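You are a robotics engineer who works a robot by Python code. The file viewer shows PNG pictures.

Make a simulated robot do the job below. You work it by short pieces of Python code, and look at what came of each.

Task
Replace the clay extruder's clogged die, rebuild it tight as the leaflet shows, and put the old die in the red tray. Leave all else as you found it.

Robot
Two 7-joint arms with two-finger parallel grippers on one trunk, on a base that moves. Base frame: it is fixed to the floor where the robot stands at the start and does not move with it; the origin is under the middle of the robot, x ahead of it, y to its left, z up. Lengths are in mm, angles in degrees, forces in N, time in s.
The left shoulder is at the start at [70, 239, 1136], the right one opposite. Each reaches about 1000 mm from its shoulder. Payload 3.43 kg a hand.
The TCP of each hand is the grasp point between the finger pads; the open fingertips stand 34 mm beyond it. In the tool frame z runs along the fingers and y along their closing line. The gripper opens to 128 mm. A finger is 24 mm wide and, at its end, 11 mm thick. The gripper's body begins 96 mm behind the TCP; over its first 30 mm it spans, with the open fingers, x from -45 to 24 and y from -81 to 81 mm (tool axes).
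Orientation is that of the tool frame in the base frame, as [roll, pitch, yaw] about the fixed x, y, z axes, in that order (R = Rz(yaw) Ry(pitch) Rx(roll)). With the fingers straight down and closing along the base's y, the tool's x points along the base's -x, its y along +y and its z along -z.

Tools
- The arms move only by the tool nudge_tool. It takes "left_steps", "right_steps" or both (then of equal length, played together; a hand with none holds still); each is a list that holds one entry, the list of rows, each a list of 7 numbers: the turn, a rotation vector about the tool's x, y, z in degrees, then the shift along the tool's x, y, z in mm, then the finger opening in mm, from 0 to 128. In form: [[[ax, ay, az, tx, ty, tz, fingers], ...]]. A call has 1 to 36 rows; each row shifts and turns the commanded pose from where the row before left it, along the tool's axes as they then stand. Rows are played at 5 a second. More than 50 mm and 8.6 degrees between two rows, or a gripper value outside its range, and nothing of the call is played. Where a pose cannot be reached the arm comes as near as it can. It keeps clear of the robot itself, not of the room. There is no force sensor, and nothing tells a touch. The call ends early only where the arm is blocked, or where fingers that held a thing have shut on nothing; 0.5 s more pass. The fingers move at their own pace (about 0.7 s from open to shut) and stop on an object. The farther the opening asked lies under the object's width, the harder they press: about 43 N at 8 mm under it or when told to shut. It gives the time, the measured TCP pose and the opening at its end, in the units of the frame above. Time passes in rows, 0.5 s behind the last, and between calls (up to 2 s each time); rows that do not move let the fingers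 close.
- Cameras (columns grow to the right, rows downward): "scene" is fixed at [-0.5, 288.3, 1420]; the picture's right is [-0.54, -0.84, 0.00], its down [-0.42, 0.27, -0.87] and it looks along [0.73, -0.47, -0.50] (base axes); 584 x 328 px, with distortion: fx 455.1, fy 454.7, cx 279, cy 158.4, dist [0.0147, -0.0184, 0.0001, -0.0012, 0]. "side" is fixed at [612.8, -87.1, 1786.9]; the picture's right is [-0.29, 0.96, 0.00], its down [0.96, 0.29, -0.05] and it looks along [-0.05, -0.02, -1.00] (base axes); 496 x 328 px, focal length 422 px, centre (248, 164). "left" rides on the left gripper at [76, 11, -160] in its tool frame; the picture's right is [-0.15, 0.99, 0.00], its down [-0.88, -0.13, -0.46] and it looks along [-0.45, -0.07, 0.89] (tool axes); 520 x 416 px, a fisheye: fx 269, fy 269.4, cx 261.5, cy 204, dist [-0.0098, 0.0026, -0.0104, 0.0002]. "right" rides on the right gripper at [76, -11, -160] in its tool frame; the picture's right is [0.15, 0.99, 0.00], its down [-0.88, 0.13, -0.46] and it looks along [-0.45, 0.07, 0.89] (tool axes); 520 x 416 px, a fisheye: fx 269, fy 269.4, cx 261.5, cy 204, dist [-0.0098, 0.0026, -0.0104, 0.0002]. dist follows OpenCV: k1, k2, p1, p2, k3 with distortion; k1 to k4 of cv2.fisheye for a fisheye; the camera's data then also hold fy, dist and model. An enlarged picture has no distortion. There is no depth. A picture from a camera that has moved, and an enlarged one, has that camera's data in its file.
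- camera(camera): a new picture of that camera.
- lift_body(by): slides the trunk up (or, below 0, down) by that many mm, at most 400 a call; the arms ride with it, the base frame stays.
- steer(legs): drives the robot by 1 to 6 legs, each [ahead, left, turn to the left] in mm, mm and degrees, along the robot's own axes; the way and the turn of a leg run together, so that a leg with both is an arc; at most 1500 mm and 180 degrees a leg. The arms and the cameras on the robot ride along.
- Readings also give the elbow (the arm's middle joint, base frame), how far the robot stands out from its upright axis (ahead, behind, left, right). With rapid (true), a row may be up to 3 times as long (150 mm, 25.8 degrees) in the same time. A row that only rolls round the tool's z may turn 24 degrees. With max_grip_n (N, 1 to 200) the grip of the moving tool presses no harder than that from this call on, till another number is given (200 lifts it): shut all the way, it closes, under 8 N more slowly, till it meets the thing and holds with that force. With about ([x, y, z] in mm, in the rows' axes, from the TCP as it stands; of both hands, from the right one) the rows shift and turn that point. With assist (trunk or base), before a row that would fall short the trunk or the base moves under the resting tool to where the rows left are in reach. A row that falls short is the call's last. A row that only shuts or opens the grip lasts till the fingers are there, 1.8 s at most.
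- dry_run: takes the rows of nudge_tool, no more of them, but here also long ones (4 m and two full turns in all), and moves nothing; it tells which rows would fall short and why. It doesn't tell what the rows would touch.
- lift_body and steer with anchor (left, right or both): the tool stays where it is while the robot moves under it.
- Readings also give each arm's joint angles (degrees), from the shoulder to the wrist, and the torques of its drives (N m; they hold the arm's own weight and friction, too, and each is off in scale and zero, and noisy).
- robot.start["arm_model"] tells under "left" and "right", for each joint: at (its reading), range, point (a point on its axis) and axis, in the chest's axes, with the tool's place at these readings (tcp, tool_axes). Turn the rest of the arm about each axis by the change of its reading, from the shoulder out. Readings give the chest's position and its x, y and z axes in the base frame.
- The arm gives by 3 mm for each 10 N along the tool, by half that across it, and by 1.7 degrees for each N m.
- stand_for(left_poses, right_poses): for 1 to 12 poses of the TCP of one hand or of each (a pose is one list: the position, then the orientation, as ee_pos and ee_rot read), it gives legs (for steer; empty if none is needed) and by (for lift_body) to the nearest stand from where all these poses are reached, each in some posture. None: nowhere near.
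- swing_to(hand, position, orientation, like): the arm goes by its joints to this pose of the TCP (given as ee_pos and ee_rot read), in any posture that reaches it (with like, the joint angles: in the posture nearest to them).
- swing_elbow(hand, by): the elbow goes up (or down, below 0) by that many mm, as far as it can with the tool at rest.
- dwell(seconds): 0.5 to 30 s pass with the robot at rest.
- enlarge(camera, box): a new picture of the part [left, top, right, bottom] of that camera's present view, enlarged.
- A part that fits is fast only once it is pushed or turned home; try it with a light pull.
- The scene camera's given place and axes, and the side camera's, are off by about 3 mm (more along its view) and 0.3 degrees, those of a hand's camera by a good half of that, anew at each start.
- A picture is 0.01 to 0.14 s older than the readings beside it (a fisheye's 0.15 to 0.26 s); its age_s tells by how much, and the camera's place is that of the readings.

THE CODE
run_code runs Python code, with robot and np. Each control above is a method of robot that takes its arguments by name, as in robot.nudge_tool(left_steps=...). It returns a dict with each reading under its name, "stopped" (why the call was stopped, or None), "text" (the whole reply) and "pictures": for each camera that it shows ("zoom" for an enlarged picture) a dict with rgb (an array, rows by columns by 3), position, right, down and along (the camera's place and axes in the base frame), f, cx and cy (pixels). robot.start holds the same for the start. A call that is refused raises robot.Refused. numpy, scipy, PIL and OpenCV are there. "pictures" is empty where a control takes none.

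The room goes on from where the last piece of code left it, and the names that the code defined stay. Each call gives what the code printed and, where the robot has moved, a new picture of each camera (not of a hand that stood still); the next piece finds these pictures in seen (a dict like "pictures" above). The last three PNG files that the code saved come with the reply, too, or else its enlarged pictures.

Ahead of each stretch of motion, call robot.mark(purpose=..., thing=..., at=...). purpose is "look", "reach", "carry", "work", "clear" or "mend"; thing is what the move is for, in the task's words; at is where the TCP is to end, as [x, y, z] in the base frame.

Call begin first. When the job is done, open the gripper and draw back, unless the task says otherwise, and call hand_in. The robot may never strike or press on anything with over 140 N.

Request:
begin()

```text
The code runs in /workdir/runs/start0.
t: 0.0
left_ee_pos: [516.2, 77.3, 1130.4]
left_ee_rot: [180.0, 0.0, -179.9]
left_opening: 127.7
left_joint angles: [106.3, 25.1, -74.3, 104.7, -69.3, 107.3, -95.1]
left_joint torques: [37.23, -1.29, 5.03, -2.81, 0.13, -0.29, -0.14]
left_elbow: [451.1, 395.6, 1258.2]
right_ee_pos: [501.3, -333.8, 1112.7]
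right_ee_rot: [-179.9, -0.1, 179.9]
right_opening: 127.8
right_joint angles: [-23.5, 136.9, 31.0, 112.1, 129.5, -74.3, 38.9]
right_joint torques: [14.9, 9.67, 6.98, -5.54, -0.04, 0.0, -0.14]
right_elbow: [223.4, -518.4, 1425.4]
trunk travel left (down, up): [-616.0, 324.0]
robot x, y, heading: [1.0, -0.7, 0.0]
stands out: [566.0, 299.0, 464.0, 609.0]
chest position: [4.9, -0.6, 1135.4]
chest axes: [[1.0, 0.0, -0.0037], [0.0, 1.0, 0.0008], [0.0037, -0.0008, 1.0]]
at 0 s; pictures: scene, right, left, side
```

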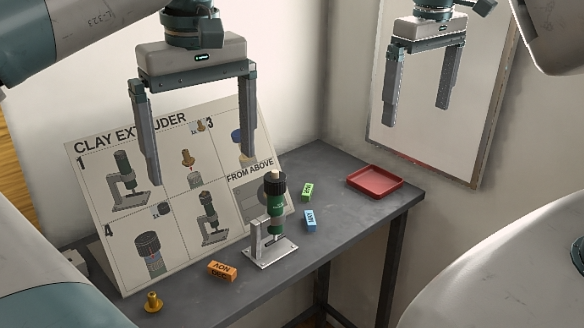

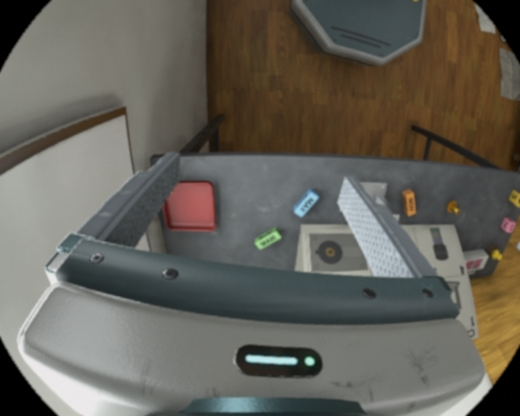

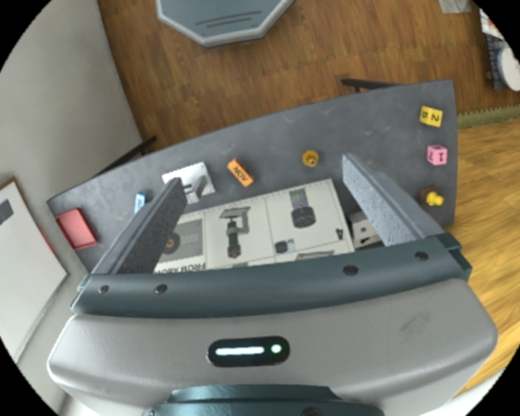

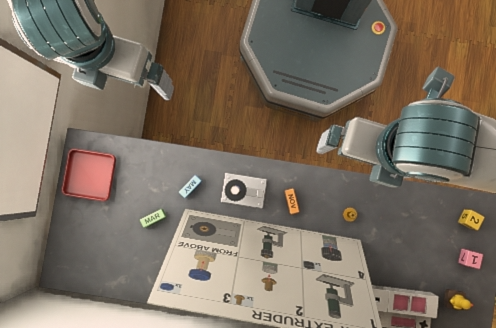

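```python
from PIL import Image
import cv2
def sv(p,n): Image.fromarray(p['rgb']).save(n)
def zoom(cam,box,n):
    r=robot.enlarge(camera=cam,box=box); p=r['pictures']['zoom']; sv(p,n); return p
z1=zoom('scene',[55,85,305,305],'a.png')
z2=zoom('side',[140,200,390,328],'b.png')
Image.open('b.png').rotate(180).save('b.png')
z3=zoom('scene',[220,160,330,275],'c.png')
print(z1['rgb'].shape, {k:v for k,v in z1.items() if k!='rgb'})
print(robot.start.keys()); print(robot.start['arm_model'])
```

```text
(327, 584, 3) {'position': array([-5.000e-01,  2.883e+02,  1.420e+03]), 'right': array([-0.5428, -0.8399,  0.    ]), 'down': array([-0.4188,  0.2707, -0.8668]), 'along': array([ 0.728 , -0.4705, -0.4987]), 'f': 677.1, 'cx': 438.5, 'cy': 109.2, 'age_s': 0.105}
dict_keys(['stopped', 'text', 't', 'left_ee_pos', 'left_ee_rot', 'left_opening', 'left_joint angles', 'left_joint torques', 'left_elbow', 'right_ee_pos', 'right_ee_rot', 'right_opening', 'right_joint angles', 'right_joint torques', 'right_elbow', 'trunk travel left (down, up)', 'robot x, y, heading', 'stands out', 'chest position', 'chest axes', 'pictures', 'arm_model'])
{'left': {'at': [106.29, 25.08, -74.33, 104.65, -69.3, 107.27, -95.12], 'range': [[-66.0, 170.0], [-23.0, 147.0], [-147.0, 147.0], [2.0, 144.0], [-164.0, 164.0], [-115.0, 115.0], [-172.0, 172.0]], 'point': [[65.8, 164.2, 0.5], [65.8, 240.4, 0.4], [177.4, 294.9, 33.4], [448.1, 393.6, 122.7], [487.2, 297.4, 166.1], [506.6, 79.8, 234.4], [507.0, 79.7, 179.4]], 'axis': [[0.0, -1.0, 0.0008], [-0.284, 0.0008, 0.9588], [-0.8684, -0.424, -0.2569], [0.3832, -0.2454, -0.8905], [-0.0847, 0.9507, -0.2984], [0.9958, 0.0908, 0.0067], [-0.0068, 0.0009, 1.0]], 'slides': [False, False, False, False, False, False, False], 'tcp': [508.2, 79.6, -1.6], 'tool_axes': [[-1.0, -0.0015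, -0.0068], [-0.0015, 1.0, -0.0009], [0.0068, -0.0009, -1.0]]}, 'right': {'at': [-23.47, 136.89, 30.96, 112.08, 129.46, -74.26, 38.92], 'range': [[-66.0, 170.0], [-23.0, 147.0], [-147.0, 147.0], [2.0, 144.0], [-164.0, 164.0], [-115.0, 115.0], [-172.0, 172.0]], 'point': [[65.8, -162.4, 0.7], [65.8, -238.5, 0.8], [102.8, -326.3, 87.1], [219.5, -518.8, 287.9], [320.4, -469.7, 279.2], [492.2, -331.3, 218.1], [492.5, -331.3, 163.1]], 'axis': [[0.0, -1.0, 0.0008], [-0.9188, 0.0003, 0.3948], [0.2882, -0.6829, 0.6713], [-0.2413, 0.6266, 0.741], [0.7504, 0.6047, -0.267], [0.6285, -0.7778, 0.0047], [0.0064, -0.0008, -1.0]], 'slides': [False, False, False, False, False, False, False], 'tcp': [493.7, -331.5, -17.9], 'tool_axes': [[-1.0, -0.0004, -0.0064], [-0.0004, 1.0, -0.0008], [0.0064, -0.0008, -1.0]]}}
at 0 s; pictures: a.png, b.png, c.png
```

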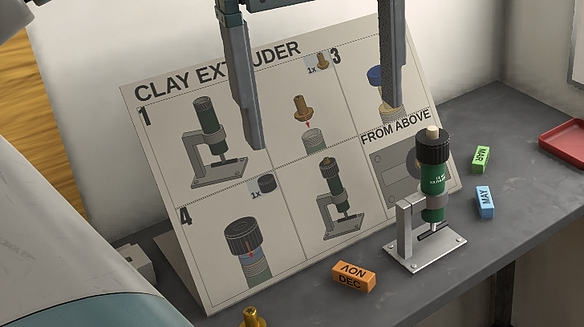

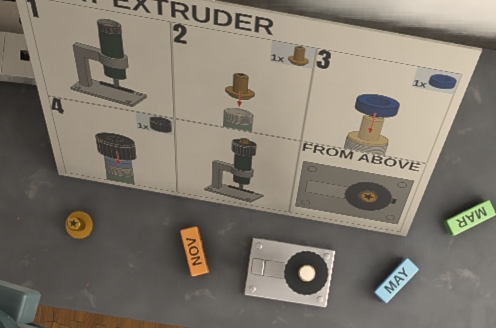

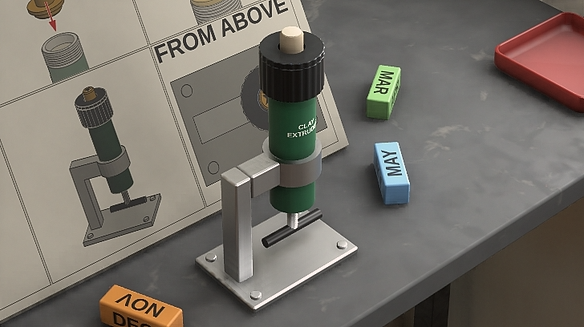

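```python
def zr(cam,box,rot=0):
    r=robot.enlarge(camera=cam,box=box); p=r['pictures']['zoom']; return p
def mont(ps,n,rot=False,cols=2):
    ims=[p['rgb'][::-1,::-1] if rot else p['rgb'] for p in ps]
    h=max(i.shape[0] for i in ims); w=max(i.shape[1] for i in ims)
    rows=(len(ims)+cols-1)//cols
    M=np.zeros((rows*h,cols*w,3),np.uint8)
    for k,i in enumerate(ims): M[(k//cols)*h:(k//cols)*h+i.shape[0],(k%cols)*w:(k%cols)*w+i.shape[1]]=i
    Image.fromarray(M).save(n)
ps=[zr('side',b) for b in ([295,270,378,325],[228,258,311,313],[158,245,241,300],[290,222,373,277],[228,216,311,271],[170,205,253,260])]
mont(ps,'a.png',True)
S=[zr('side',b) for b in ([205,163,288,218],[310,187,393,242],[50,145,133,200],[370,240,496,325])]
mont(S,'b.png')
C=[zr('scene',b) for b in ([228,160,325,215],[105,273,202,328],[222,215,319,270],[326,155,423,210],[100,222,197,277],[140,140,237,195])]
mont(C,'c.png')
for p in S+C: print({k:v for k,v in p.items() if k in('f','cx','cy')},p['rgb'].shape)
```

```text
{'f': 2516.1, 'cx': 256.9, 'cy': 6.0} (328, 496, 3)
{'f': 2516.1, 'cx': -369.2, 'cy': -137.2} (328, 496, 3)
{'f': 2516.1, 'cx': 1181.3, 'cy': 113.3} (328, 496, 3)
{'f': 1628.1, 'cx': -461.0, 'cy': -293.3} (328, 496, 3)
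{'f': 2705.3, 'cx': 306.7, 'cy': -9.6} (327, 584, 3)
{'f': 2709.5, 'cx': 1036.3, 'cy': -680.8} (327, 584, 3)
{'f': 2705.3, 'cx': 342.1, 'cy': -336.5} (327, 584, 3)
{'f': 2709.5, 'cx': -276.7, 'cy': 20.0} (327, 584, 3)
{'f': 2705.3, 'cx': 1065.2, 'cy': -377.1} (327, 584, 3)
{'f': 2705.3, 'cx': 828.8, 'cy': 109.3} (327, 584, 3)
at 0 s; pictures: a.png, b.png, c.png
```

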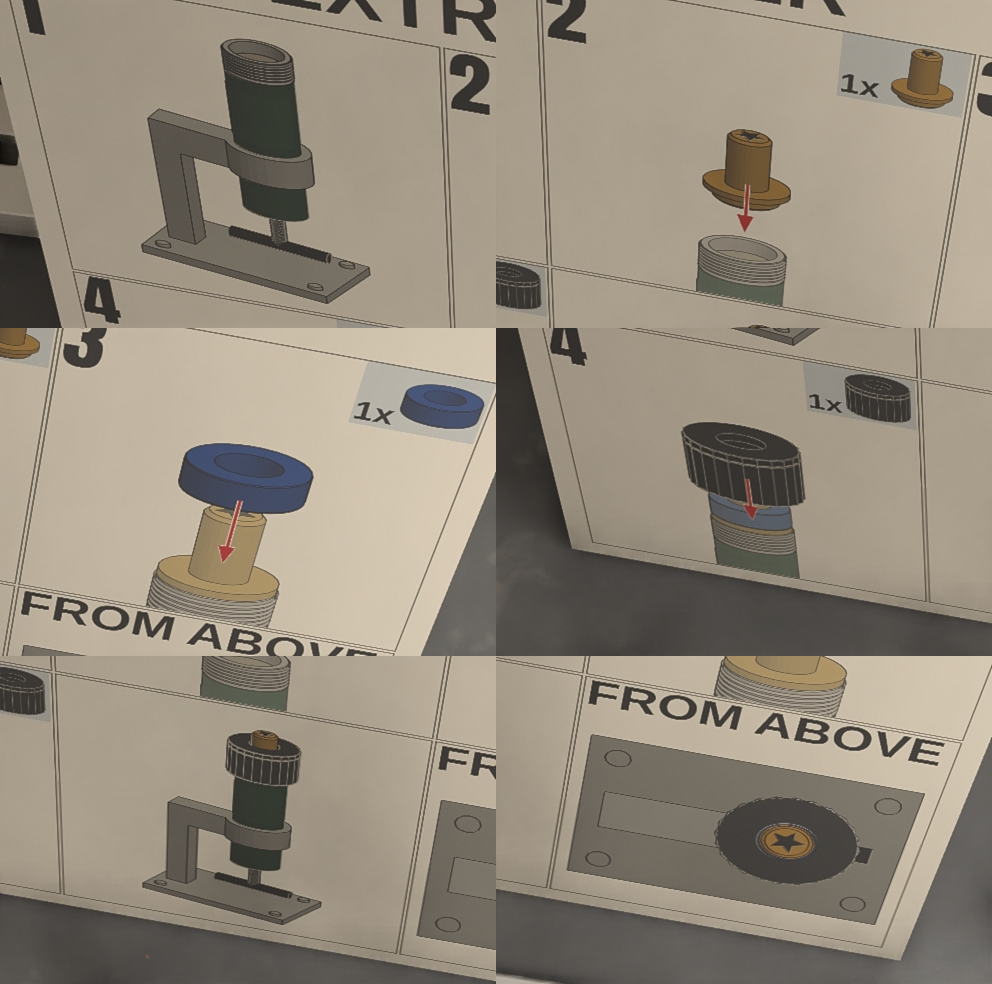

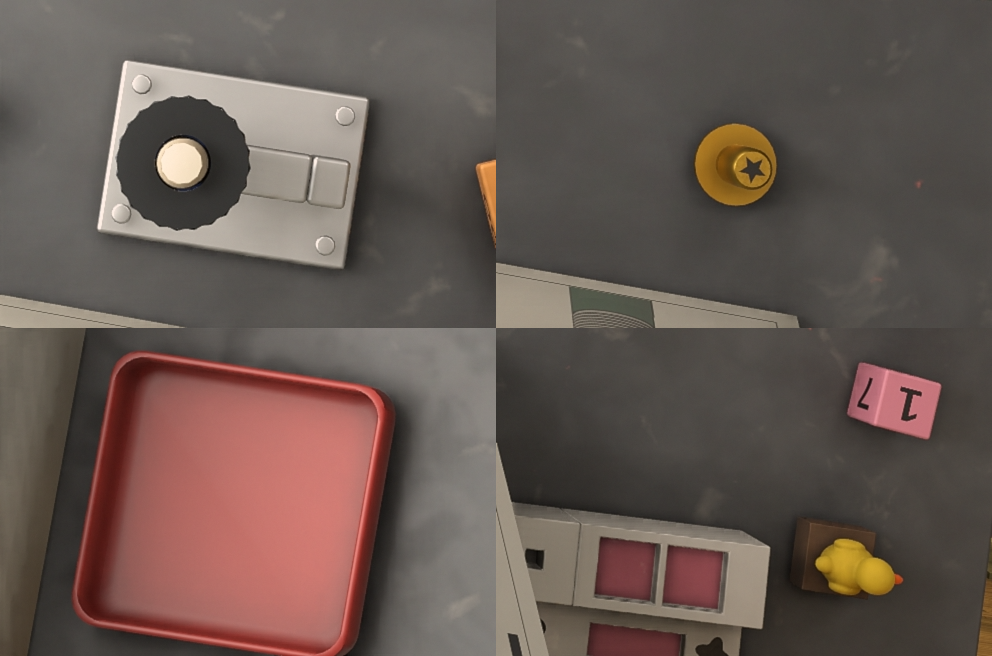

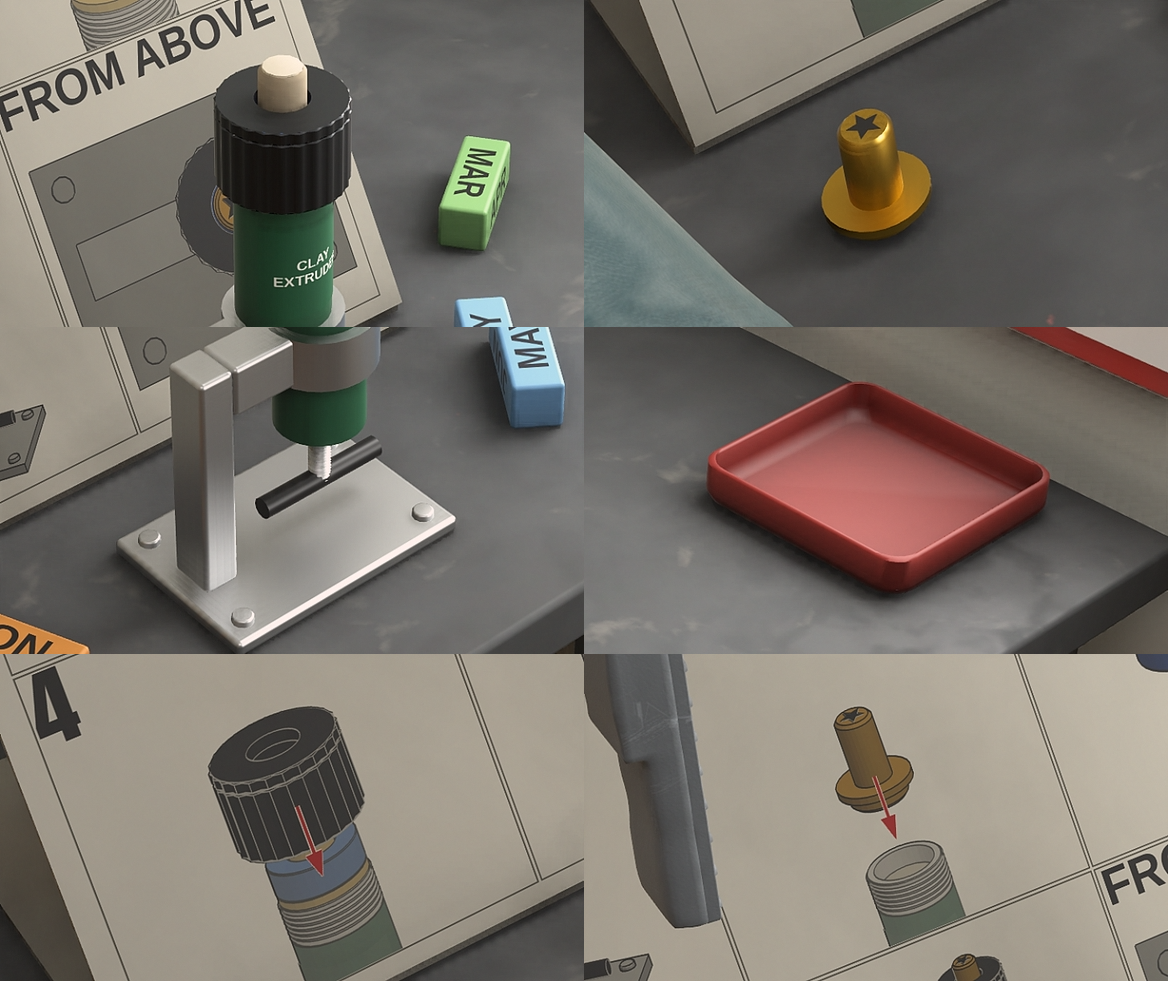

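```python
np.set_printoptions(precision=1,suppress=True)
def ray(p,u,v):
    d=np.array(p['along'])+np.array(p['right'])*(u-p['cx'])/p['f']+np.array(p['down'])*(v-p['cy'])/p.get('fy',p['f'])
    return np.array(p['position'],float),d/np.linalg.norm(d)
def tri(*rs):
    A=np.zeros((3,3));b=np.zeros(3)
    for o,d in rs:
        M=np.eye(3)-np.outer(d,d);A+=M;b+=M@o
    x=np.linalg.solve(A,b)
    return x,[round(float(np.linalg.norm(np.cross(x-o,d))),1) for o,d in rs]
def onz(p,u,v,z):
    o,d=ray(p,u,v);return o+d*(z-o[2])/d[2]
def proj(p,X):
    X=np.array(X,float)-p['position'];w=X@p['along']
    return np.stack([p['cx']+p['f']*(X@p['right'])/w,p['cy']+p.get('fy',p['f'])*(X@p['down'])/w],-1)
print('cap top',tri(ray(S[0],183,162),ray(C[0],283,98)))
print('old top',tri(ray(S[0],182,163),ray(C[0],283,67)))
for a,b in [((345,116),(243,288)),((325,245),(149,209)),((142,84),(423,183)),((369,99),(241,317)),((124,61),(456,190)),((344,268),(117,217)),((329,182),(202,42))]:
    print('bolt/corner',tri(ray(S[0],*a),ray(C[2],*b)))
print('new top',tri(ray(S[1],257,169),ray(C[1],281,125)))
print('new flange',tri(ray(S[1],240,165),ray(C[1],292,190)))
print('tray',tri(ray(S[2],235,177),ray(C[3],294,140)))
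P=robot.start['pictures']
for a,b in [((148,303),(252,89)),((186,209),(295,211)),((360,240),(123,298))]:
    print('leaf',tri(ray(P['side'],*a),ray(P['scene'],*b)))
print('leaf TL',tri(ray(z1,120,86),ray(P['side'],386,345)))
print('MAY',tri(ray(P['side'],190,187),ray(P['scene'],310,218)))
print('MAR',tri(ray(P['side'],152,218),ray(P['scene'],307,190)))
print('NOV',tri(ray(P['side'],292,201),ray(P['scene'],222,268)))
Image.fromarray(P['right']['rgb']).resize((1040,832),Image.LANCZOS).save('a.png')
Image.fromarray(P['left']['rgb']).resize((1040,832),Image.LANCZOS).save('b.png')
Image.fromarray(P['side']['rgb']).resize((992,656),Image.LANCZOS).save('c.png')
```

```text
cap top (array([ 626.8, -108.3,  952.8]), [0.3, 0.3])
old top (array([ 627. , -108.3,  964.5]), [0.1, 0.1])
bolt/corner (array([593.4, -56.1, 782.5]), [0.3, 0.3])
bolt/corner (array([644.9, -48.9, 782.7]), [0.4, 0.4])
bolt/corner (array([ 604.7, -137.3,  782.3]), [0.3, 0.3])
bolt/corner (array([583.9, -49.1, 780.6]), [0.1, 0.1])
bolt/corner (array([ 598. , -147. ,  779.4]), [0.3, 0.3])
bolt/corner (array([651.4, -39.1, 778.9]), [0.1, 0.1])
bolt/corner (array([619.6, -57.7, 868.8]), [0.0, 0.0])
new top (array([606.2, 163. , 812. ]), [0.0, 0.0])
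new flange (array([606.5, 163.3, 784.5]), [0.1, 0.1])
tray (array([ 694.2, -453.2,  793.1]), [0.2, 0.2])
leaf (array([ 858.5, -194.6, 1037.8]), [1.2, 1.2])
leaf (array([ 706.4, -213.1,  779. ]), [0.2, 0.2])
leaf (array([657.3, 204.2, 779. ]), [0.8, 0.8])
leaf TL (array([ 805.5,  220.2, 1041.3]), [0.4, 0.4])
MAY (array([ 653.4, -217.7,  790.6]), [0.0, 0.0])
MAR (array([ 749.5, -280.7,  789.5]), [1.4, 1.4])
NOV (array([615.5,  21.9, 792.6]), [0.4, 0.4])
at 0 s; pictures: a.png, b.png, c.png
```

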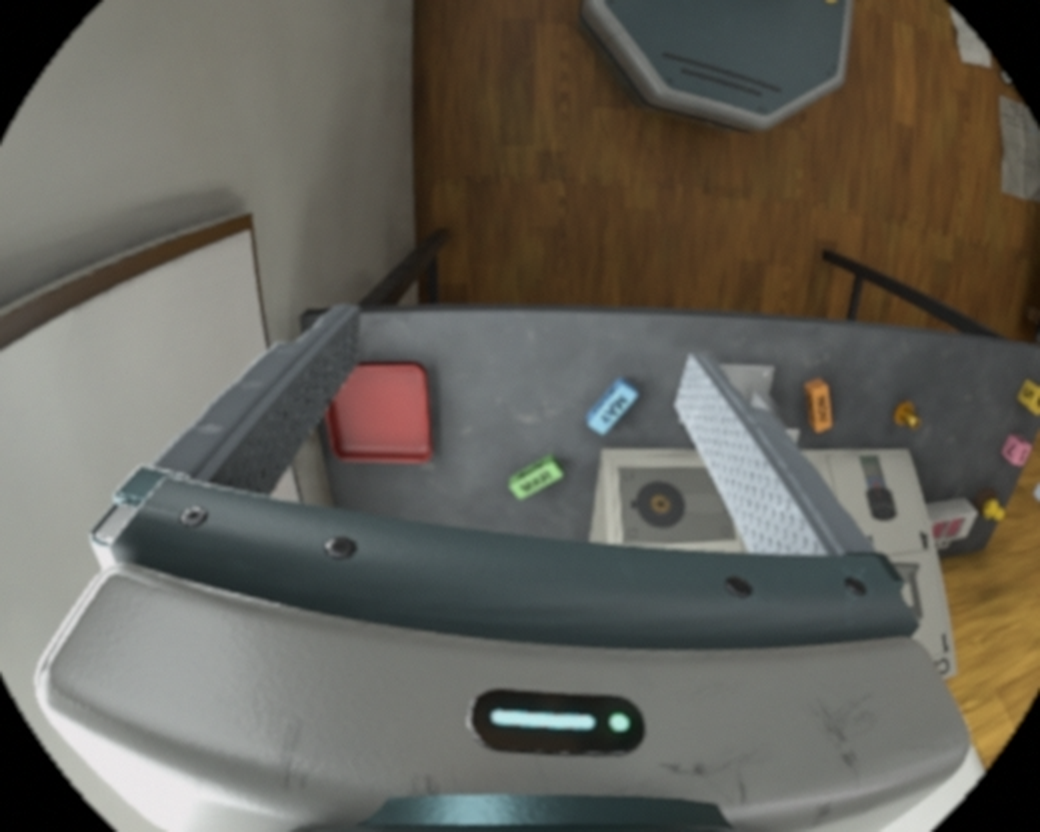

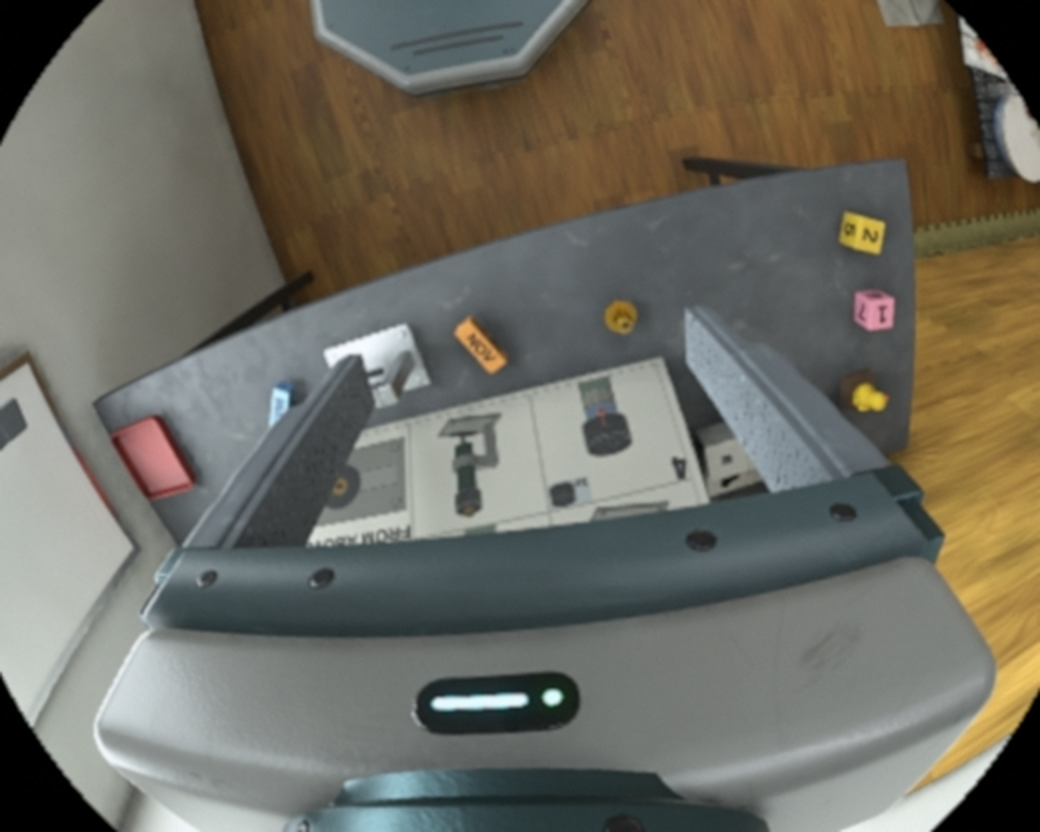

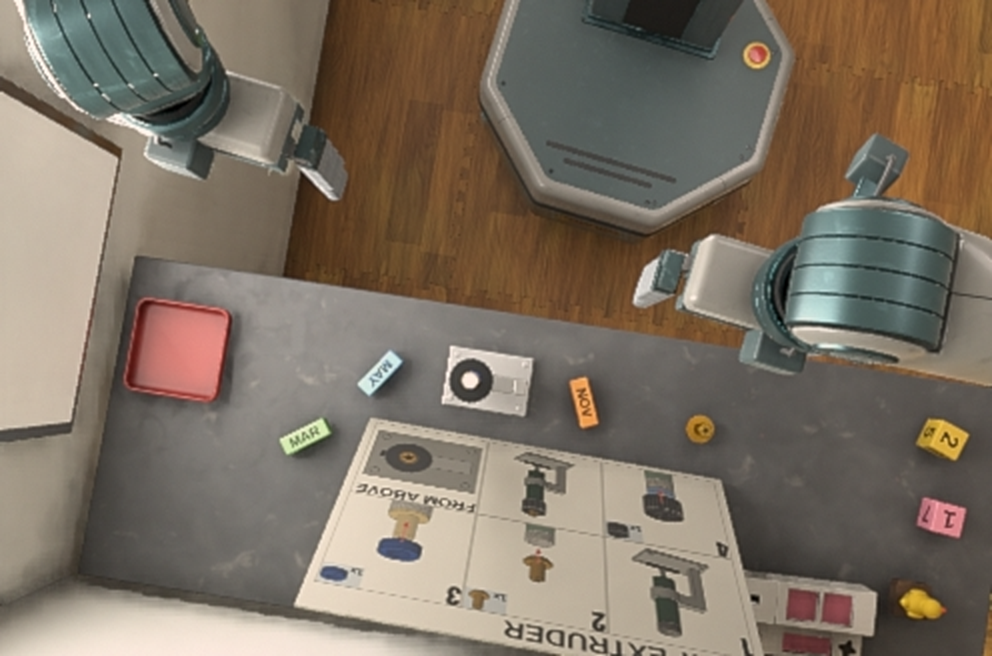

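```python
F=[zr('scene',b) for b in ([105,135,202,190],[200,110,297,165],[345,85,442,140],[395,65,492,120])]
mont(F,'a.png')
W=zoom('scene',[330,0,584,230],'b.png')
W2=zoom('side',[0,0,250,328],'c.png')
for uv in [(143,138),(164,5)]: print('wall floor',onz(P['side'],*uv,0))
for uv in [(67,129),(39,287),(330,169)]: print('table',onz(P['side'],*uv,775))
print('board corner',tri(ray(P['side'],60,77),ray(P['scene'],476,190)),tri(ray(P['side'],36,214),ray(P['scene'],365,140)))
# cap dims
for z in (920,922,924,926,928,953): 
    d=np.array([627,-108.3])-C[0]['position'][:2]; d/=np.linalg.norm(d)
    print(z,proj(C[0],[627-22*d[0],-108.3-22*d[1],z]))
for h,k in (('left',0),('left',1),('right',2),('right',3)):
    p=np.array(robot.start[h+'_ee_pos']); s=1 if k%2==0 else -1
    print(h,k,[proj(F[k],p+[dx,s*64,-34]) for dx in(-12,0,12)])
```

```text
wall floor [ 544.7 -574.6    0. ]
wall floor [ -33.1 -662.3    0. ]
table [ 606.5 -545.3  775. ]
table [ 982.9 -491.6  775. ]
table [515.5  89.1 775. ]
board corner (array([ 495. , -578.2,  823.9]), [2.3, 2.3]) (array([ 811. , -523.5,  833.9]), [2.3, 2.3])
920 [284.2 220.2]
922 [284.1 215.1]
924 [284.1 210. ]
926 [284.1 204.8]
928 [284.1 199.7]
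953 [283.7 134.3]
left 0 [array([355.3, 272.1]), array([336. , 247.8]), array([317.3, 224.1])]
left 1 [array([296.2, 266.3]), array([272.1, 246.2]), array([248.7, 226.6])]
right 2 [array([306.5, 229.7]), array([276.8, 214.9]), array([247.8, 200.5])]
right 3 [array([303., 253.]), array([272.4, 240.2]), array([242.3, 227.7])]
at 0 s; pictures: a.png, b.png, c.png
```

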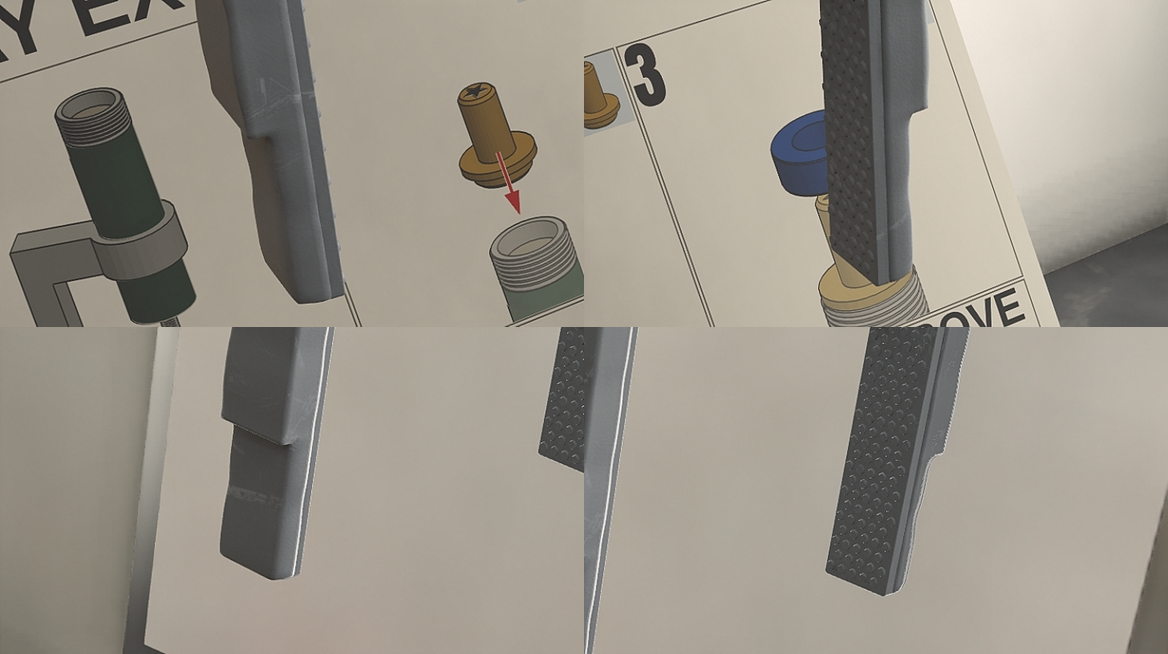

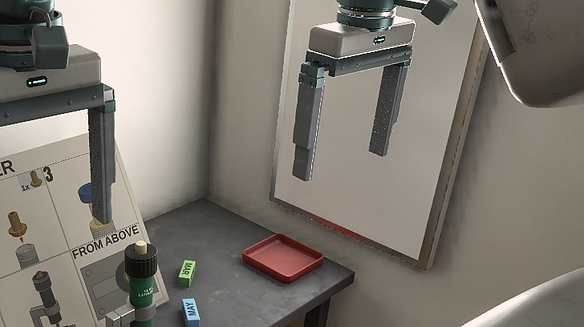

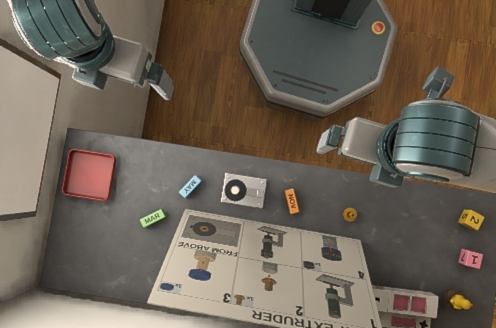

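```python
from scipy.spatial.transform import Rotation as Ro, Slerp
from scipy.optimize import least_squares
def Rof(e): return Ro.from_euler('xyz',e,degrees=True)
def down(yaw): return Rof([180,0,180+yaw])   # yaw 0 = camera towards robot
last=dict(robot.start)
cmd={h:[np.array(last[h+'_ee_pos'],float),Rof(last[h+'_ee_rot']),128.] for h in('left','right')}
def rows_from(st,poses):
    p,R,g=st;out=[]
    for q,Q,gg in poses:
        out.append([*map(float,(R.inv()*Q).as_rotvec(degrees=True)),*map(float,R.inv().apply(np.array(q,float)-p)),float(gg)])
        p,R=np.array(q,float),Q
    return out
def seg(st,q,Q=None,g=None,v=40,w=8,n=None):
    p,R,g0=st;q=np.array(q,float);Q=R if Q is None else Q;g=g0 if g is None else g
    rv=(R.inv()*Q).as_rotvec(degrees=True)
    n=n or max(1,int(np.ceil(max(np.linalg.norm(q-p)/v,np.linalg.norm(rv)/w))))
    return [[p+(q-p)*k/n,R*Ro.from_rotvec(rv*k/n,degrees=True),g0+(g-g0)*k/n] for k in range(1,n+1)]
def curve(st,pts,Q=None,g=None,v=40,w=8,r=40):
    # polyline with rounded corners, eased at both ends
    p,R,g0=st;Q=R if Q is None else Q;g=g0 if g is None else g
    V=[p]+[np.array(x,float) for x in pts];D=[V[0]]
    for i in range(1,len(V)-1):
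        a=V[i-1]-V[i];b=V[i+1]-V[i];la,lb=np.linalg.norm(a),np.linalg.norm(b)
        A=V[i]+a/la*min(r,la/2);B=V[i]+b/lb*min(r,lb/2)
        D+=[(1-t)**2*A+2*t*(1-t)*V[i]+t*t*B for t in np.linspace(0,1,12)]
    D=np.array(D+[V[-1]]);s=np.r_[0,np.cumsum(np.linalg.norm(np.diff(D,axis=0),axis=1)+1e-9)]
    rv=(R.inv()*Q).as_rotvec(degrees=True);n=1
    while True:
        k=np.arange(n);sp=np.minimum(1,np.minimum(k+1,n-k)/3);f=np.cumsum(sp)/sp.sum();m=sp.max()/sp.sum()
        if m*s[-1]<=v and m*np.linalg.norm(rv)<=w:break
        n+=1
    return [[np.array([np.interp(x*s[-1],s,D[:,j]) for j in range(3)]),R*Ro.from_rotvec(rv*x,degrees=True),g0+(g-g0)*x] for x in f]
def show(r,hs=('left','right')):
    print('t',r['t'],'stopped',r['stopped'],'chest',r.get('chest position'),'out',r.get('stands out'))
    for h in hs: print(h,r[h+'_ee_pos'],r[h+'_ee_rot'],'open',r[h+'_opening'],'\n  q',r[h+'_joint angles'],'tq',r[h+'_joint torques'],'elb',r[h+'_elbow'],'\n  cmd',cmd[h][0],cmd[h][1].as_euler('xyz',degrees=True))
def args(left,right):
    a={};n=max(len(left or []),len(right or []))
    for h,ps in(('left',left),('right',right)):
        if ps: a[h+'_steps']=[rows_from(cmd[h],ps+[ps[-1]]*(n-len(ps)))]
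    return a
log=[]
def go(left=None,right=None,**kw):
    global last
    r=robot.nudge_tool(**args(left,right),**kw);last=r;log.append(r)
    hs=[]
    for h,ps in(('left',left),('right',right)):
        if ps: cmd[h]=list(ps[-1]);hs.append(h)
    show(r,hs)
    if r['stopped']: print(r['text'])
    return r
def dry(left=None,right=None):
    r=robot.dry_run(**args(left,right));print(r['text']);return r
L=curve(cmd['left'],[[627,-108,1070],[627,-108,1015]],down(-40),70)
print(len(L))
r=dry(left=L);print(r.keys())
r=dry(right=curve(cmd['right'],[[627,-108,1070],[627,-108,980]],down(0),70))
```

```text
9
every row is in reach
dict_keys(['stopped', 'text', 'every row is in reach', 'pictures'])
right hand would fall short: row 7, 8, 11 (row 7: joint 1, 2 at its end (1 is at the shoulder); short by 30.0 mm and 0.0 degrees; another posture of the arm reaches the last pose; with assist the robot looks for a place from which the rows are in reach)
at 0 s; pictures: scene, side
```

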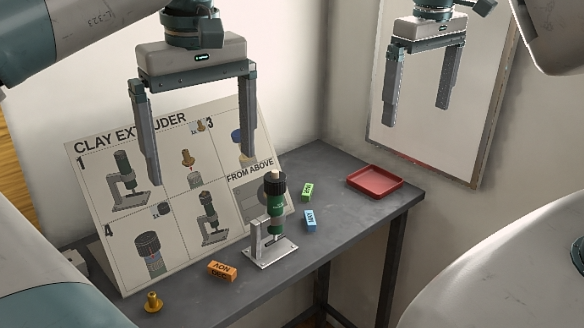

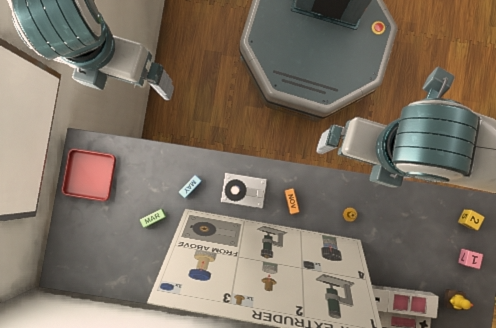

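```python
AM=robot.start['arm_model']
def rod(a,t):
    K=np.array([[0,-a[2],a[1]],[a[2],0,-a[0]],[-a[1],a[0],0]]);return np.eye(3)+np.sin(t)*K+(1-np.cos(t))*K@K
def fk(h,q):
    m=AM[h];R=np.eye(3);t=np.zeros(3);pts=[]
    for i in range(7):
        a=np.array(m['axis'][i]);a=a/np.linalg.norm(a);p=np.array(m['point'][i]);pts.append(R@p+t)
        Ri=rod(a,np.radians(q[i]-m['at'][i]));t=R@(p-Ri@p)+t;R=R@Ri
    return R@np.array(m['tcp'])+t,R@np.array(m['tool_axes']).T,np.array(pts)
def ik(h,p,Q,base,q0=None,wq=0.02):
    bx,by,th,cz=base;B=rod([0,0,1],np.radians(th));c=np.array([bx,by,cz])+B@[4,0,0]
    pl=B.T@(np.array(p)-c);Rl=B.T@Q.as_matrix();m=AM[h];rg=np.array(m['range']);q0=np.array(m['at'] if q0 is None else q0)
    def f(q):
        x,R,_=fk(h,q);E=R@Rl.T
        return np.r_[x-pl,150*np.array([E[2,1]-E[1,2],E[0,2]-E[2,0],E[1,0]-E[0,1]]),wq*(q-q0)]
    s=least_squares(f,np.clip(q0,rg[:,0]+2.1,rg[:,1]-2.1),bounds=(rg[:,0]+2,rg[:,1]-2),max_nfev=100)
    x,R,pts=fk(h,s.x);return s.x,np.linalg.norm(s.fun[:6]),(B@pts.T).T+c
def walld(p): return (p[1]-(-574.6+(p[0]-545)*0.148))*0.989
for base in [(0,150,0,1135),(50,150,0,1135),(50,100,10,1135),(80,100,10,1135),(60,60,15,1135),(80,120,8,1235),(60,150,0,1235)]:
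    print(base)
    q=None
    for nm,h,p,y in [('ext','right',[627,-108,975],10),('ringspot','right',[640,-330,812],10),('tray','right',[690,-435,830],-60),('ext','left',[627,-108,960],0),('new','left',[606,163,825],0)]:
        q,e,pts=ik(h,p,down(y),base,q if nm!='ext' else None);print('  ',nm,h,q,round(e,1),'elbow',pts[3],'wall',round(walld(pts[3])))
```

```text
(0, 150, 0, 1135)
   ext right [-55.9 145.   47.3  96.4 117.1 -68.1  35.5] 0.0 elbow [ 383.7 -314.4 1323.1] wall 281
   ringspot right [-64.  137.2  23.5  81.4 124.  -49.7   4.2] 0.0 elbow [ 373.2 -369.7 1252. ] wall 228
   tray right [-64.  145.    2.7  62.9 157.8 -49.2  43.2] 22.3 elbow [ 399.8 -332.9 1262.2] wall 260
   ext left [  96.   -21.   -90.    45.8  -84.5   90.6 -113.1] 16.0 elbow [ 455.8  206.4 1177.4] wall 785
   new left [  86.9   15.9  -97.3   90.8  -93.    82.  -104.7] 0.0 elbow [ 489.8  476.8 1109.6] wall 1048
(50, 150, 0, 1135)
   ext right [-48.3 145.   39.  107.  119.1 -61.2  38.9] 0.0 elbow [ 406.6 -317.2 1359.5] wall 275
   ringspot right [-62.2 127.7  29.6  92.5 109.1 -53.4  14.7] 0.0 elbow [ 375.7 -417.5 1240.1] wall 180
   tray right [-64.  133.3  19.6  68.6 132.5 -54.9  56.4] 0.0 elbow [ 404.2 -392.6 1241.8] wall 201
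   ext left [  95.8  -20.9  -88.6   53.5  -85.1   92.8 -105.4] 0.0 elbow [ 506.2  207.3 1176.8] wall 779
   new left [ 85.5  17.9 -95.9 100.9 -95.4  83.7 -96.5] 0.0 elbow [ 535.9  491.4 1100.9] wall 1056
(50, 100, 10, 1135)
   ext right [-39.9 141.1  28.9 114.9 119.1 -56.8  46.3] 0.0 elbow [ 442.1 -333.8 1381.9] wall 253
   ringspot right [-48.3 119.9  13.8 103.5 104.3 -49.7  24.6] 0.0 elbow [ 406.2 -452.5 1259.5] wall 141
   tray right [-49.4 121.3   8.8  83.1 122.1 -51.9  68.2] 0.0 elbow [ 413.3 -447.  1260. ] wall 145
   ext left [  97.2  -21.   -90.    62.4  -82.9   88.  -106.6] 24.8 elbow [ 488.1  234.5 1185.7] wall 809
   new left [  88.3   11.3  -99.7   95.7  -92.4   80.3 -105.2] 0.0 elbow [ 487.5  474.4 1119. ] wall 1046
(80, 100, 10, 1135)
   ext right [-37.4 140.   28.1 120.5 117.1 -55.8  50.3] 0.0 elbow [ 459.8 -342.9 1387.7] wall 242
   ringspot right [-43.5 117.7   9.5 109.  100.2 -49.5  28.3] 0.0 elbow [ 416.2 -465.6 1262.3] wall 127
   tray right [-43.3 118.8   4.3  89.3 117.5 -51.   71.9] 0.0 elbow [ 418.7 -462.5 1266.1] wall 129
   ext left [  97.7  -21.   -90.    66.7  -82.3   88.4 -102.2] 16.8 elbow [ 517.6  234.5 1189. ] wall 804
   new left [  88.6   12.5 -100.1  101.8  -93.3   80.1 -100.3] 0.0 elbow [ 514.8  483.1 1120.6] wall 1051
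(60, 60, 15, 1135)
   ext right [-36.8 139.6  26.7 119.9 117.5 -55.7  53.6] 0.0 elbow [ 473.8 -351.8 1388.4] wall 231
   ringspot right [-39.5 116.5   5.  111.1  98.9 -48.9  33.4] 0.0 elbow [ 430.9 -483.  1265.4] wall 107
   tray right [-37.2 117.1  -2.   92.6 115.9 -50.   76.8] 0.0 elbow [ 425.9 -484.2 1271.4] wall 107
   ext left [  97.7  -21.   -90.    66.7  -82.4   87.5 -107.3] 24.2 elbow [ 484.3  232.1 1188.7] wall 807
   new left [  88.7   10.4 -100.2   95.8  -92.1   79.8 -109.3] 0.0 elbow [ 465.8  464.8 1121.5] wall 1040
(80, 120, 8, 1235)
   ext right [-50.  140.7  26.9 120.2 104.5 -47.1  55.8] 0.0 elbow [ 494.6 -325.1 1434. ] wall 254
   ringspot right [-64.  121.7  16.  100.7  98.2 -37.9  27.3] 0.0 elbow [ 452.9 -431.7 1310.8] wall 155
   tray right [-64.  123.6   9.6  80.7 126.1 -39.4  64.1] 0.0 elbow [ 460.1 -424.8 1313.9] wall 161
   ext left [  84.6  -21.   -90.    66.   -95.4   87.5 -101. ] 18.9 elbow [ 524.1  239.3 1200.3] wall 808
   new left [  75.9   12.   -99.3   97.2 -105.2   79.9 -100.3] 0.0 elbow [ 515.7  481.9 1128.3] wall 1049
(60, 150, 0, 1235)
   ext right [-57.8 145.   37.1 110.  108.1 -52.5  46.3] 0.0 elbow [ 449.6 -318.  1408.1] wall 268
   ringspot right [-64.  145.    2.1  93.5 136.6 -23.3  -0.7] 22.4 elbow [ 459.7 -333.2 1362.1] wall 251
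   tray right [-64.  140.5  -0.   78.7 150.7 -32.   48. ] 43.7 elbow [ 440.7 -361.1 1352.7] wall 226
   ext left [  87.3  -20.1  -93.5   56.9  -90.5   86.6 -102.9] 0.0 elbow [ 520.3  212.3 1216.5] wall 782
   new left [  78.5   16.8 -102.2   97.9 -103.2   76.5  -96.1] 0.0 elbow [ 539.7  483.4 1146.6] wall 1047
at 0 s; pictures: none, as the robot has not moved
```

```python
def lean(head,t): # fingers lean towards heading by t deg; camera on robot side
    return Ro.from_euler('z',head,degrees=True)*Ro.from_euler('y',-t,degrees=True)*down(0)
print(lean(0,30).apply([0,0,1]))
for base in [(0,100,0,1135),(30,110,0,1135),(40,120,0,1135),(60,110,0,1135)]:
    print(base)
    q=None
    for nm,h,p,Q in [('ext','right',[620,-116,975],lean(50,28)),('up','right',[620,-116,1015],lean(50,28)),('tray','right',[675,-435,830],lean(-15,28)),('ext','left',[627,-108,1020],down(-40)),('e2','left',[627,-108,960],down(-40)),('new','left',[606,163,825],down(0)),('new','left',[595,163,825],lean(0,28)),('new2','left',[615,-100,980],lean(-40,28))]:
        q,e,pts=ik(h,p,Q,base,q if nm!='ext' else None);print('  ',nm,h,q,round(e,1),'elbow',pts[3],'wall',round(walld(pts[3])),round(walld(pts[5])))
```

```text
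[ 0.5  0.  -0.9]
(0, 100, 0, 1135)
   ext right [-51.2 135.3  42.1 112.5 108.4 -36.5   2.7] 0.0 elbow [ 333.7 -424.3 1318.4] wall 180 369
   up right [-48.3 134.7  44.5 111.4 112.9 -41.2   0.3] 0.0 elbow [ 321.4 -427.  1331. ] wall 179 369
   tray right [-64.  121.2  33.9  93.9  74.4 -38.1  59.5] 0.0 elbow [ 294.8 -495.5 1216.7] wall 115 163
   ext left [  99.9  -17.   -85.4   48.5  -83.8   97.6 -153.7] 0.0 elbow [ 463.3  184.1 1208.1] wall 762 449
   e2 left [  95.   -16.   -88.1   51.8  -86.3   93.5 -152. ] 0.0 elbow [ 470.9  191.1 1173.4] wall 768 449
   new left [  83.6   22.4  -92.6   94.8  -96.1   85.6 -107.2] 0.0 elbow [ 475.7  473.7 1090. ] wall 1047 721
   new left [  80.3   26.   -95.4  117.  -130.    86.9  -86.3] 0.0 elbow [ 463.1  498.9 1066.4] wall 1074 738
   new2 left [  90.8   -0.4  -83.1   89.6 -110.5   78.9 -129.1] 0.0 elbow [ 497.8  305.3 1146.9] wall 877 542
(30, 110, 0, 1135)
   ext right [-48.2 132.4  39.8 117.9 105.1 -36.2   5.9] 0.0 elbow [ 342.5 -430.9 1321. ] wall 172 369
   up right [-45.  131.7  42.4 116.8 110.3 -41.    3. ] 0.0 elbow [ 329.2 -433.8 1332.7] wall 171 369
   tray right [-63.  115.5  35.7  98.5  70.3 -41.3  59.5] 0.0 elbow [ 291.2 -507.  1204.7] wall 104 163
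   ext left [  99.8  -16.2  -84.7   55.4  -83.5   97.5 -147.5] 0.0 elbow [ 495.6  199.9 1208.3] wall 773 449
   e2 left [  95.   -15.3  -87.7   58.3  -86.2   93.5 -146.1] 0.0 elbow [ 502.5  205.6 1173.4] wall 778 449
   new left [  83.2   22.6  -92.4  100.3  -96.9   86.2 -101.9] 0.0 elbow [ 505.   484.7 1086.9] wall 1053 721
   new left [  80.1   24.7  -96.2  121.2 -130.5   89.9  -81.5] 0.0 elbow [ 496.4  499.6 1064.2] wall 1069 738
   new2 left [  91.    -1.5  -83.2   93.4 -111.4   80.6 -124.4] 0.0 elbow [ 527.  307. 1148.] wall 874 542
(40, 120, 0, 1135)
   ext right [-47.  130.5  38.9 119.4 104.4 -36.7   5.6] 0.0 elbow [ 341.1 -431.  1318.7] wall 172 369
   up right [-43.7 129.8  41.5 118.3 109.9 -41.5   2.7] 0.0 elbow [ 327.8 -433.6 1330.2] wall 171 369
   tray right [-61.7 113.7  34.7  99.2  70.1 -41.4  58.2] 0.0 elbow [ 288.7 -503.4 1202.7] wall 108 163
   ext left [  99.9  -17.2  -84.6   55.7  -83.3   97.4 -146.2] 0.0 elbow [ 502.8  203.  1208.7] wall 775 449
   e2 left [  95.1  -16.4  -87.7   58.6  -86.1   93.4 -144.8] 0.0 elbow [ 509.8  208.5 1173.8] wall 780 449
   new left [ 83.2  21.7 -92.6 101.5 -97.1  86.3 -99.8] 0.0 elbow [ 517.   488.3 1086.4] wall 1055 721
   new left [  80.4   23.1  -96.8  122.  -130.5   90.9  -79.3] 0.0 elbow [ 510.4  498.7 1064.9] wall 1067 738
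   new2 left [  91.2   -2.8  -83.4   93.6 -111.6   80.9 -122.9] 0.0 elbow [ 535.9  307.1 1149.4] wall 873 542
(60, 110, 0, 1135)
   ext right [-45.5 130.5  38.2 123.4 100.8 -36.   11. ] 0.0 elbow [ 356.7 -441.  1324.3] wall 160 369
   up right [-42.2 129.7  40.9 122.3 107.2 -40.8   7.4] 0.0 elbow [ 342.3 -444.2 1335.3] wall 159 369
   tray right [-60.4 111.3  34.5 103.9  66.3 -43.7  61.5] 0.0 elbow [ 293.2 -520.9 1198.8] wall 90 163
   ext left [  99.6  -14.4  -83.9   63.4  -83.1   97.5 -141.3] 0.0 elbow [ 530.1  212.5 1208.1] wall 781 449
   e2 left [  94.8  -13.7  -87.1   66.   -86.2   93.5 -140. ] 0.0 elbow [ 536.5  217.  1172.9] wall 784 449
   new left [ 82.6  23.6 -92.2 106.1 -97.8  87.  -97.2] 0.0 elbow [ 531.9  492.2 1083. ] wall 1057 721
   new left [  79.6   24.4  -96.7  126.  -131.2   93.   -77.4] 0.0 elbow [ 526.4  497.5 1060.3] wall 1063 738
   new2 left [  90.9   -1.6  -83.1   98.3 -112.1   82.6 -119.7] 0.0 elbow [ 556.9  305.9 1147.9] wall 869 542
at 0 s; pictures: none, as the robot has not moved
```

```python
def spin(st,ang,dz=0,w=20,g=None):
    p,R,g0=st;n=int(np.ceil(abs(ang)/w));g=g0 if g is None else g
    return [[p+np.array([0,0,dz*k/n]),Ro.from_euler('z',ang*k/n,degrees=True)*R,g] for k in range(1,n+1)]
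for off in ([40,120,0],[40,120,-60]):
    off=np.array(off)
    L=curve(cmd['left'],[np.array([627,-108,1070])-off,np.array([627,-108,960])-off],down(-55),70)
    dry(left=L+spin(L[-1],340,w=20));print(len(L))
    Rr=curve(cmd['right'],[np.array([600,-140,1030])-off,np.array([620,-116,975])-off],lean(50,28),40)
    dry(right=Rr)
    R2=curve(Rr[-1],[np.array([620,-116,1020])-off,np.array([675,-435,900])-off,np.array([675,-435,830])-off],lean(-15,28),40)
    dry(right=Rr+R2);print(len(Rr),len(R2))
```

```text
every row is in reach
13
every row is in reach
every row is in reach
10 13
every row is in reach
13
every row is in reach
every row is in reach
10 13
at 0 s; pictures: scene, side
```

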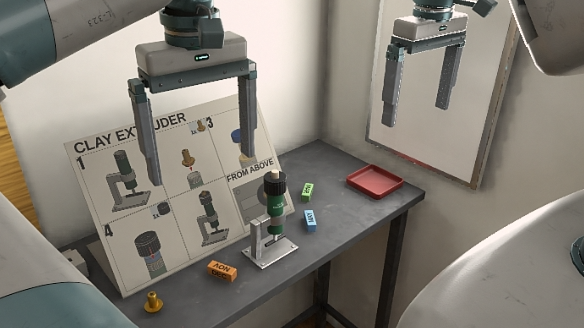

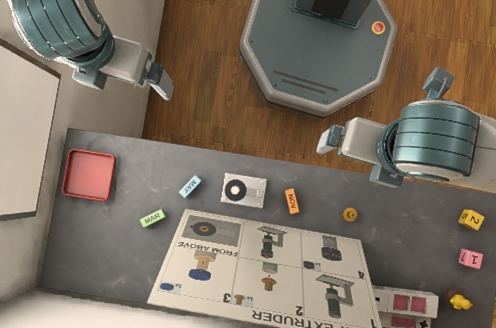

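```python
HL=[zr('left',b) for b in ([135,140,222,209],[290,125,377,194],[250,0,520,216])]
HR=[zr('right',b) for b in ([135,130,222,199],[320,150,407,219],[420,170,507,239])]
mont(HL+HR,'a.png',cols=3)
print({k:v for k,v in HL[0].items() if k!='rgb'})
print({k:v for k,v in P['left'].items() if k!='rgb'})
def fray(p,u,v):
    K=np.array([[p['f'],0,p['cx']],[0,p['fy'],p['cy']],[0,0,1]])
    x=cv2.fisheye.undistortPoints(np.array([[[u,v]]],float),K,np.array(p['dist'],float))[0,0]
    d=np.array(p['along'])+x[0]*np.array(p['right'])+x[1]*np.array(p['down']);return np.array(p['position']),d/np.linalg.norm(d)
for uv in [(441,10),(497,55)]:
    o,d=fray(P['left' if uv[0]<450 else 'right'],*uv);print(o-d*o[2]/d[2])
```

```text
{'position': array([ 441.3,   89.6, 1289.7]), 'right': array([0.1, 1. , 0. ]), 'down': array([ 0.9, -0.1,  0.5]), 'along': array([ 0.5, -0.1, -0.9]), 'f': 1394.8, 'cx': 726.3, 'cy': 429.2, 'age_s': 0.202}
{'position': array([ 441.3,   89.6, 1289.7]), 'right': array([0.1, 1. , 0. ]), 'down': array([ 0.9, -0.1,  0.5]), 'along': array([ 0.5, -0.1, -0.9]), 'f': 269.0, 'cx': 261.5, 'cy': 204.0, 'fy': 269.4, 'dist': array([-0.,  0., -0.,  0.]), 'model': 'fisheye', 'age_s': 0.202}
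[  76.3 1120.3    0. ]
[-159. 1037.    0.]
at 0 s; pictures: a.png
```

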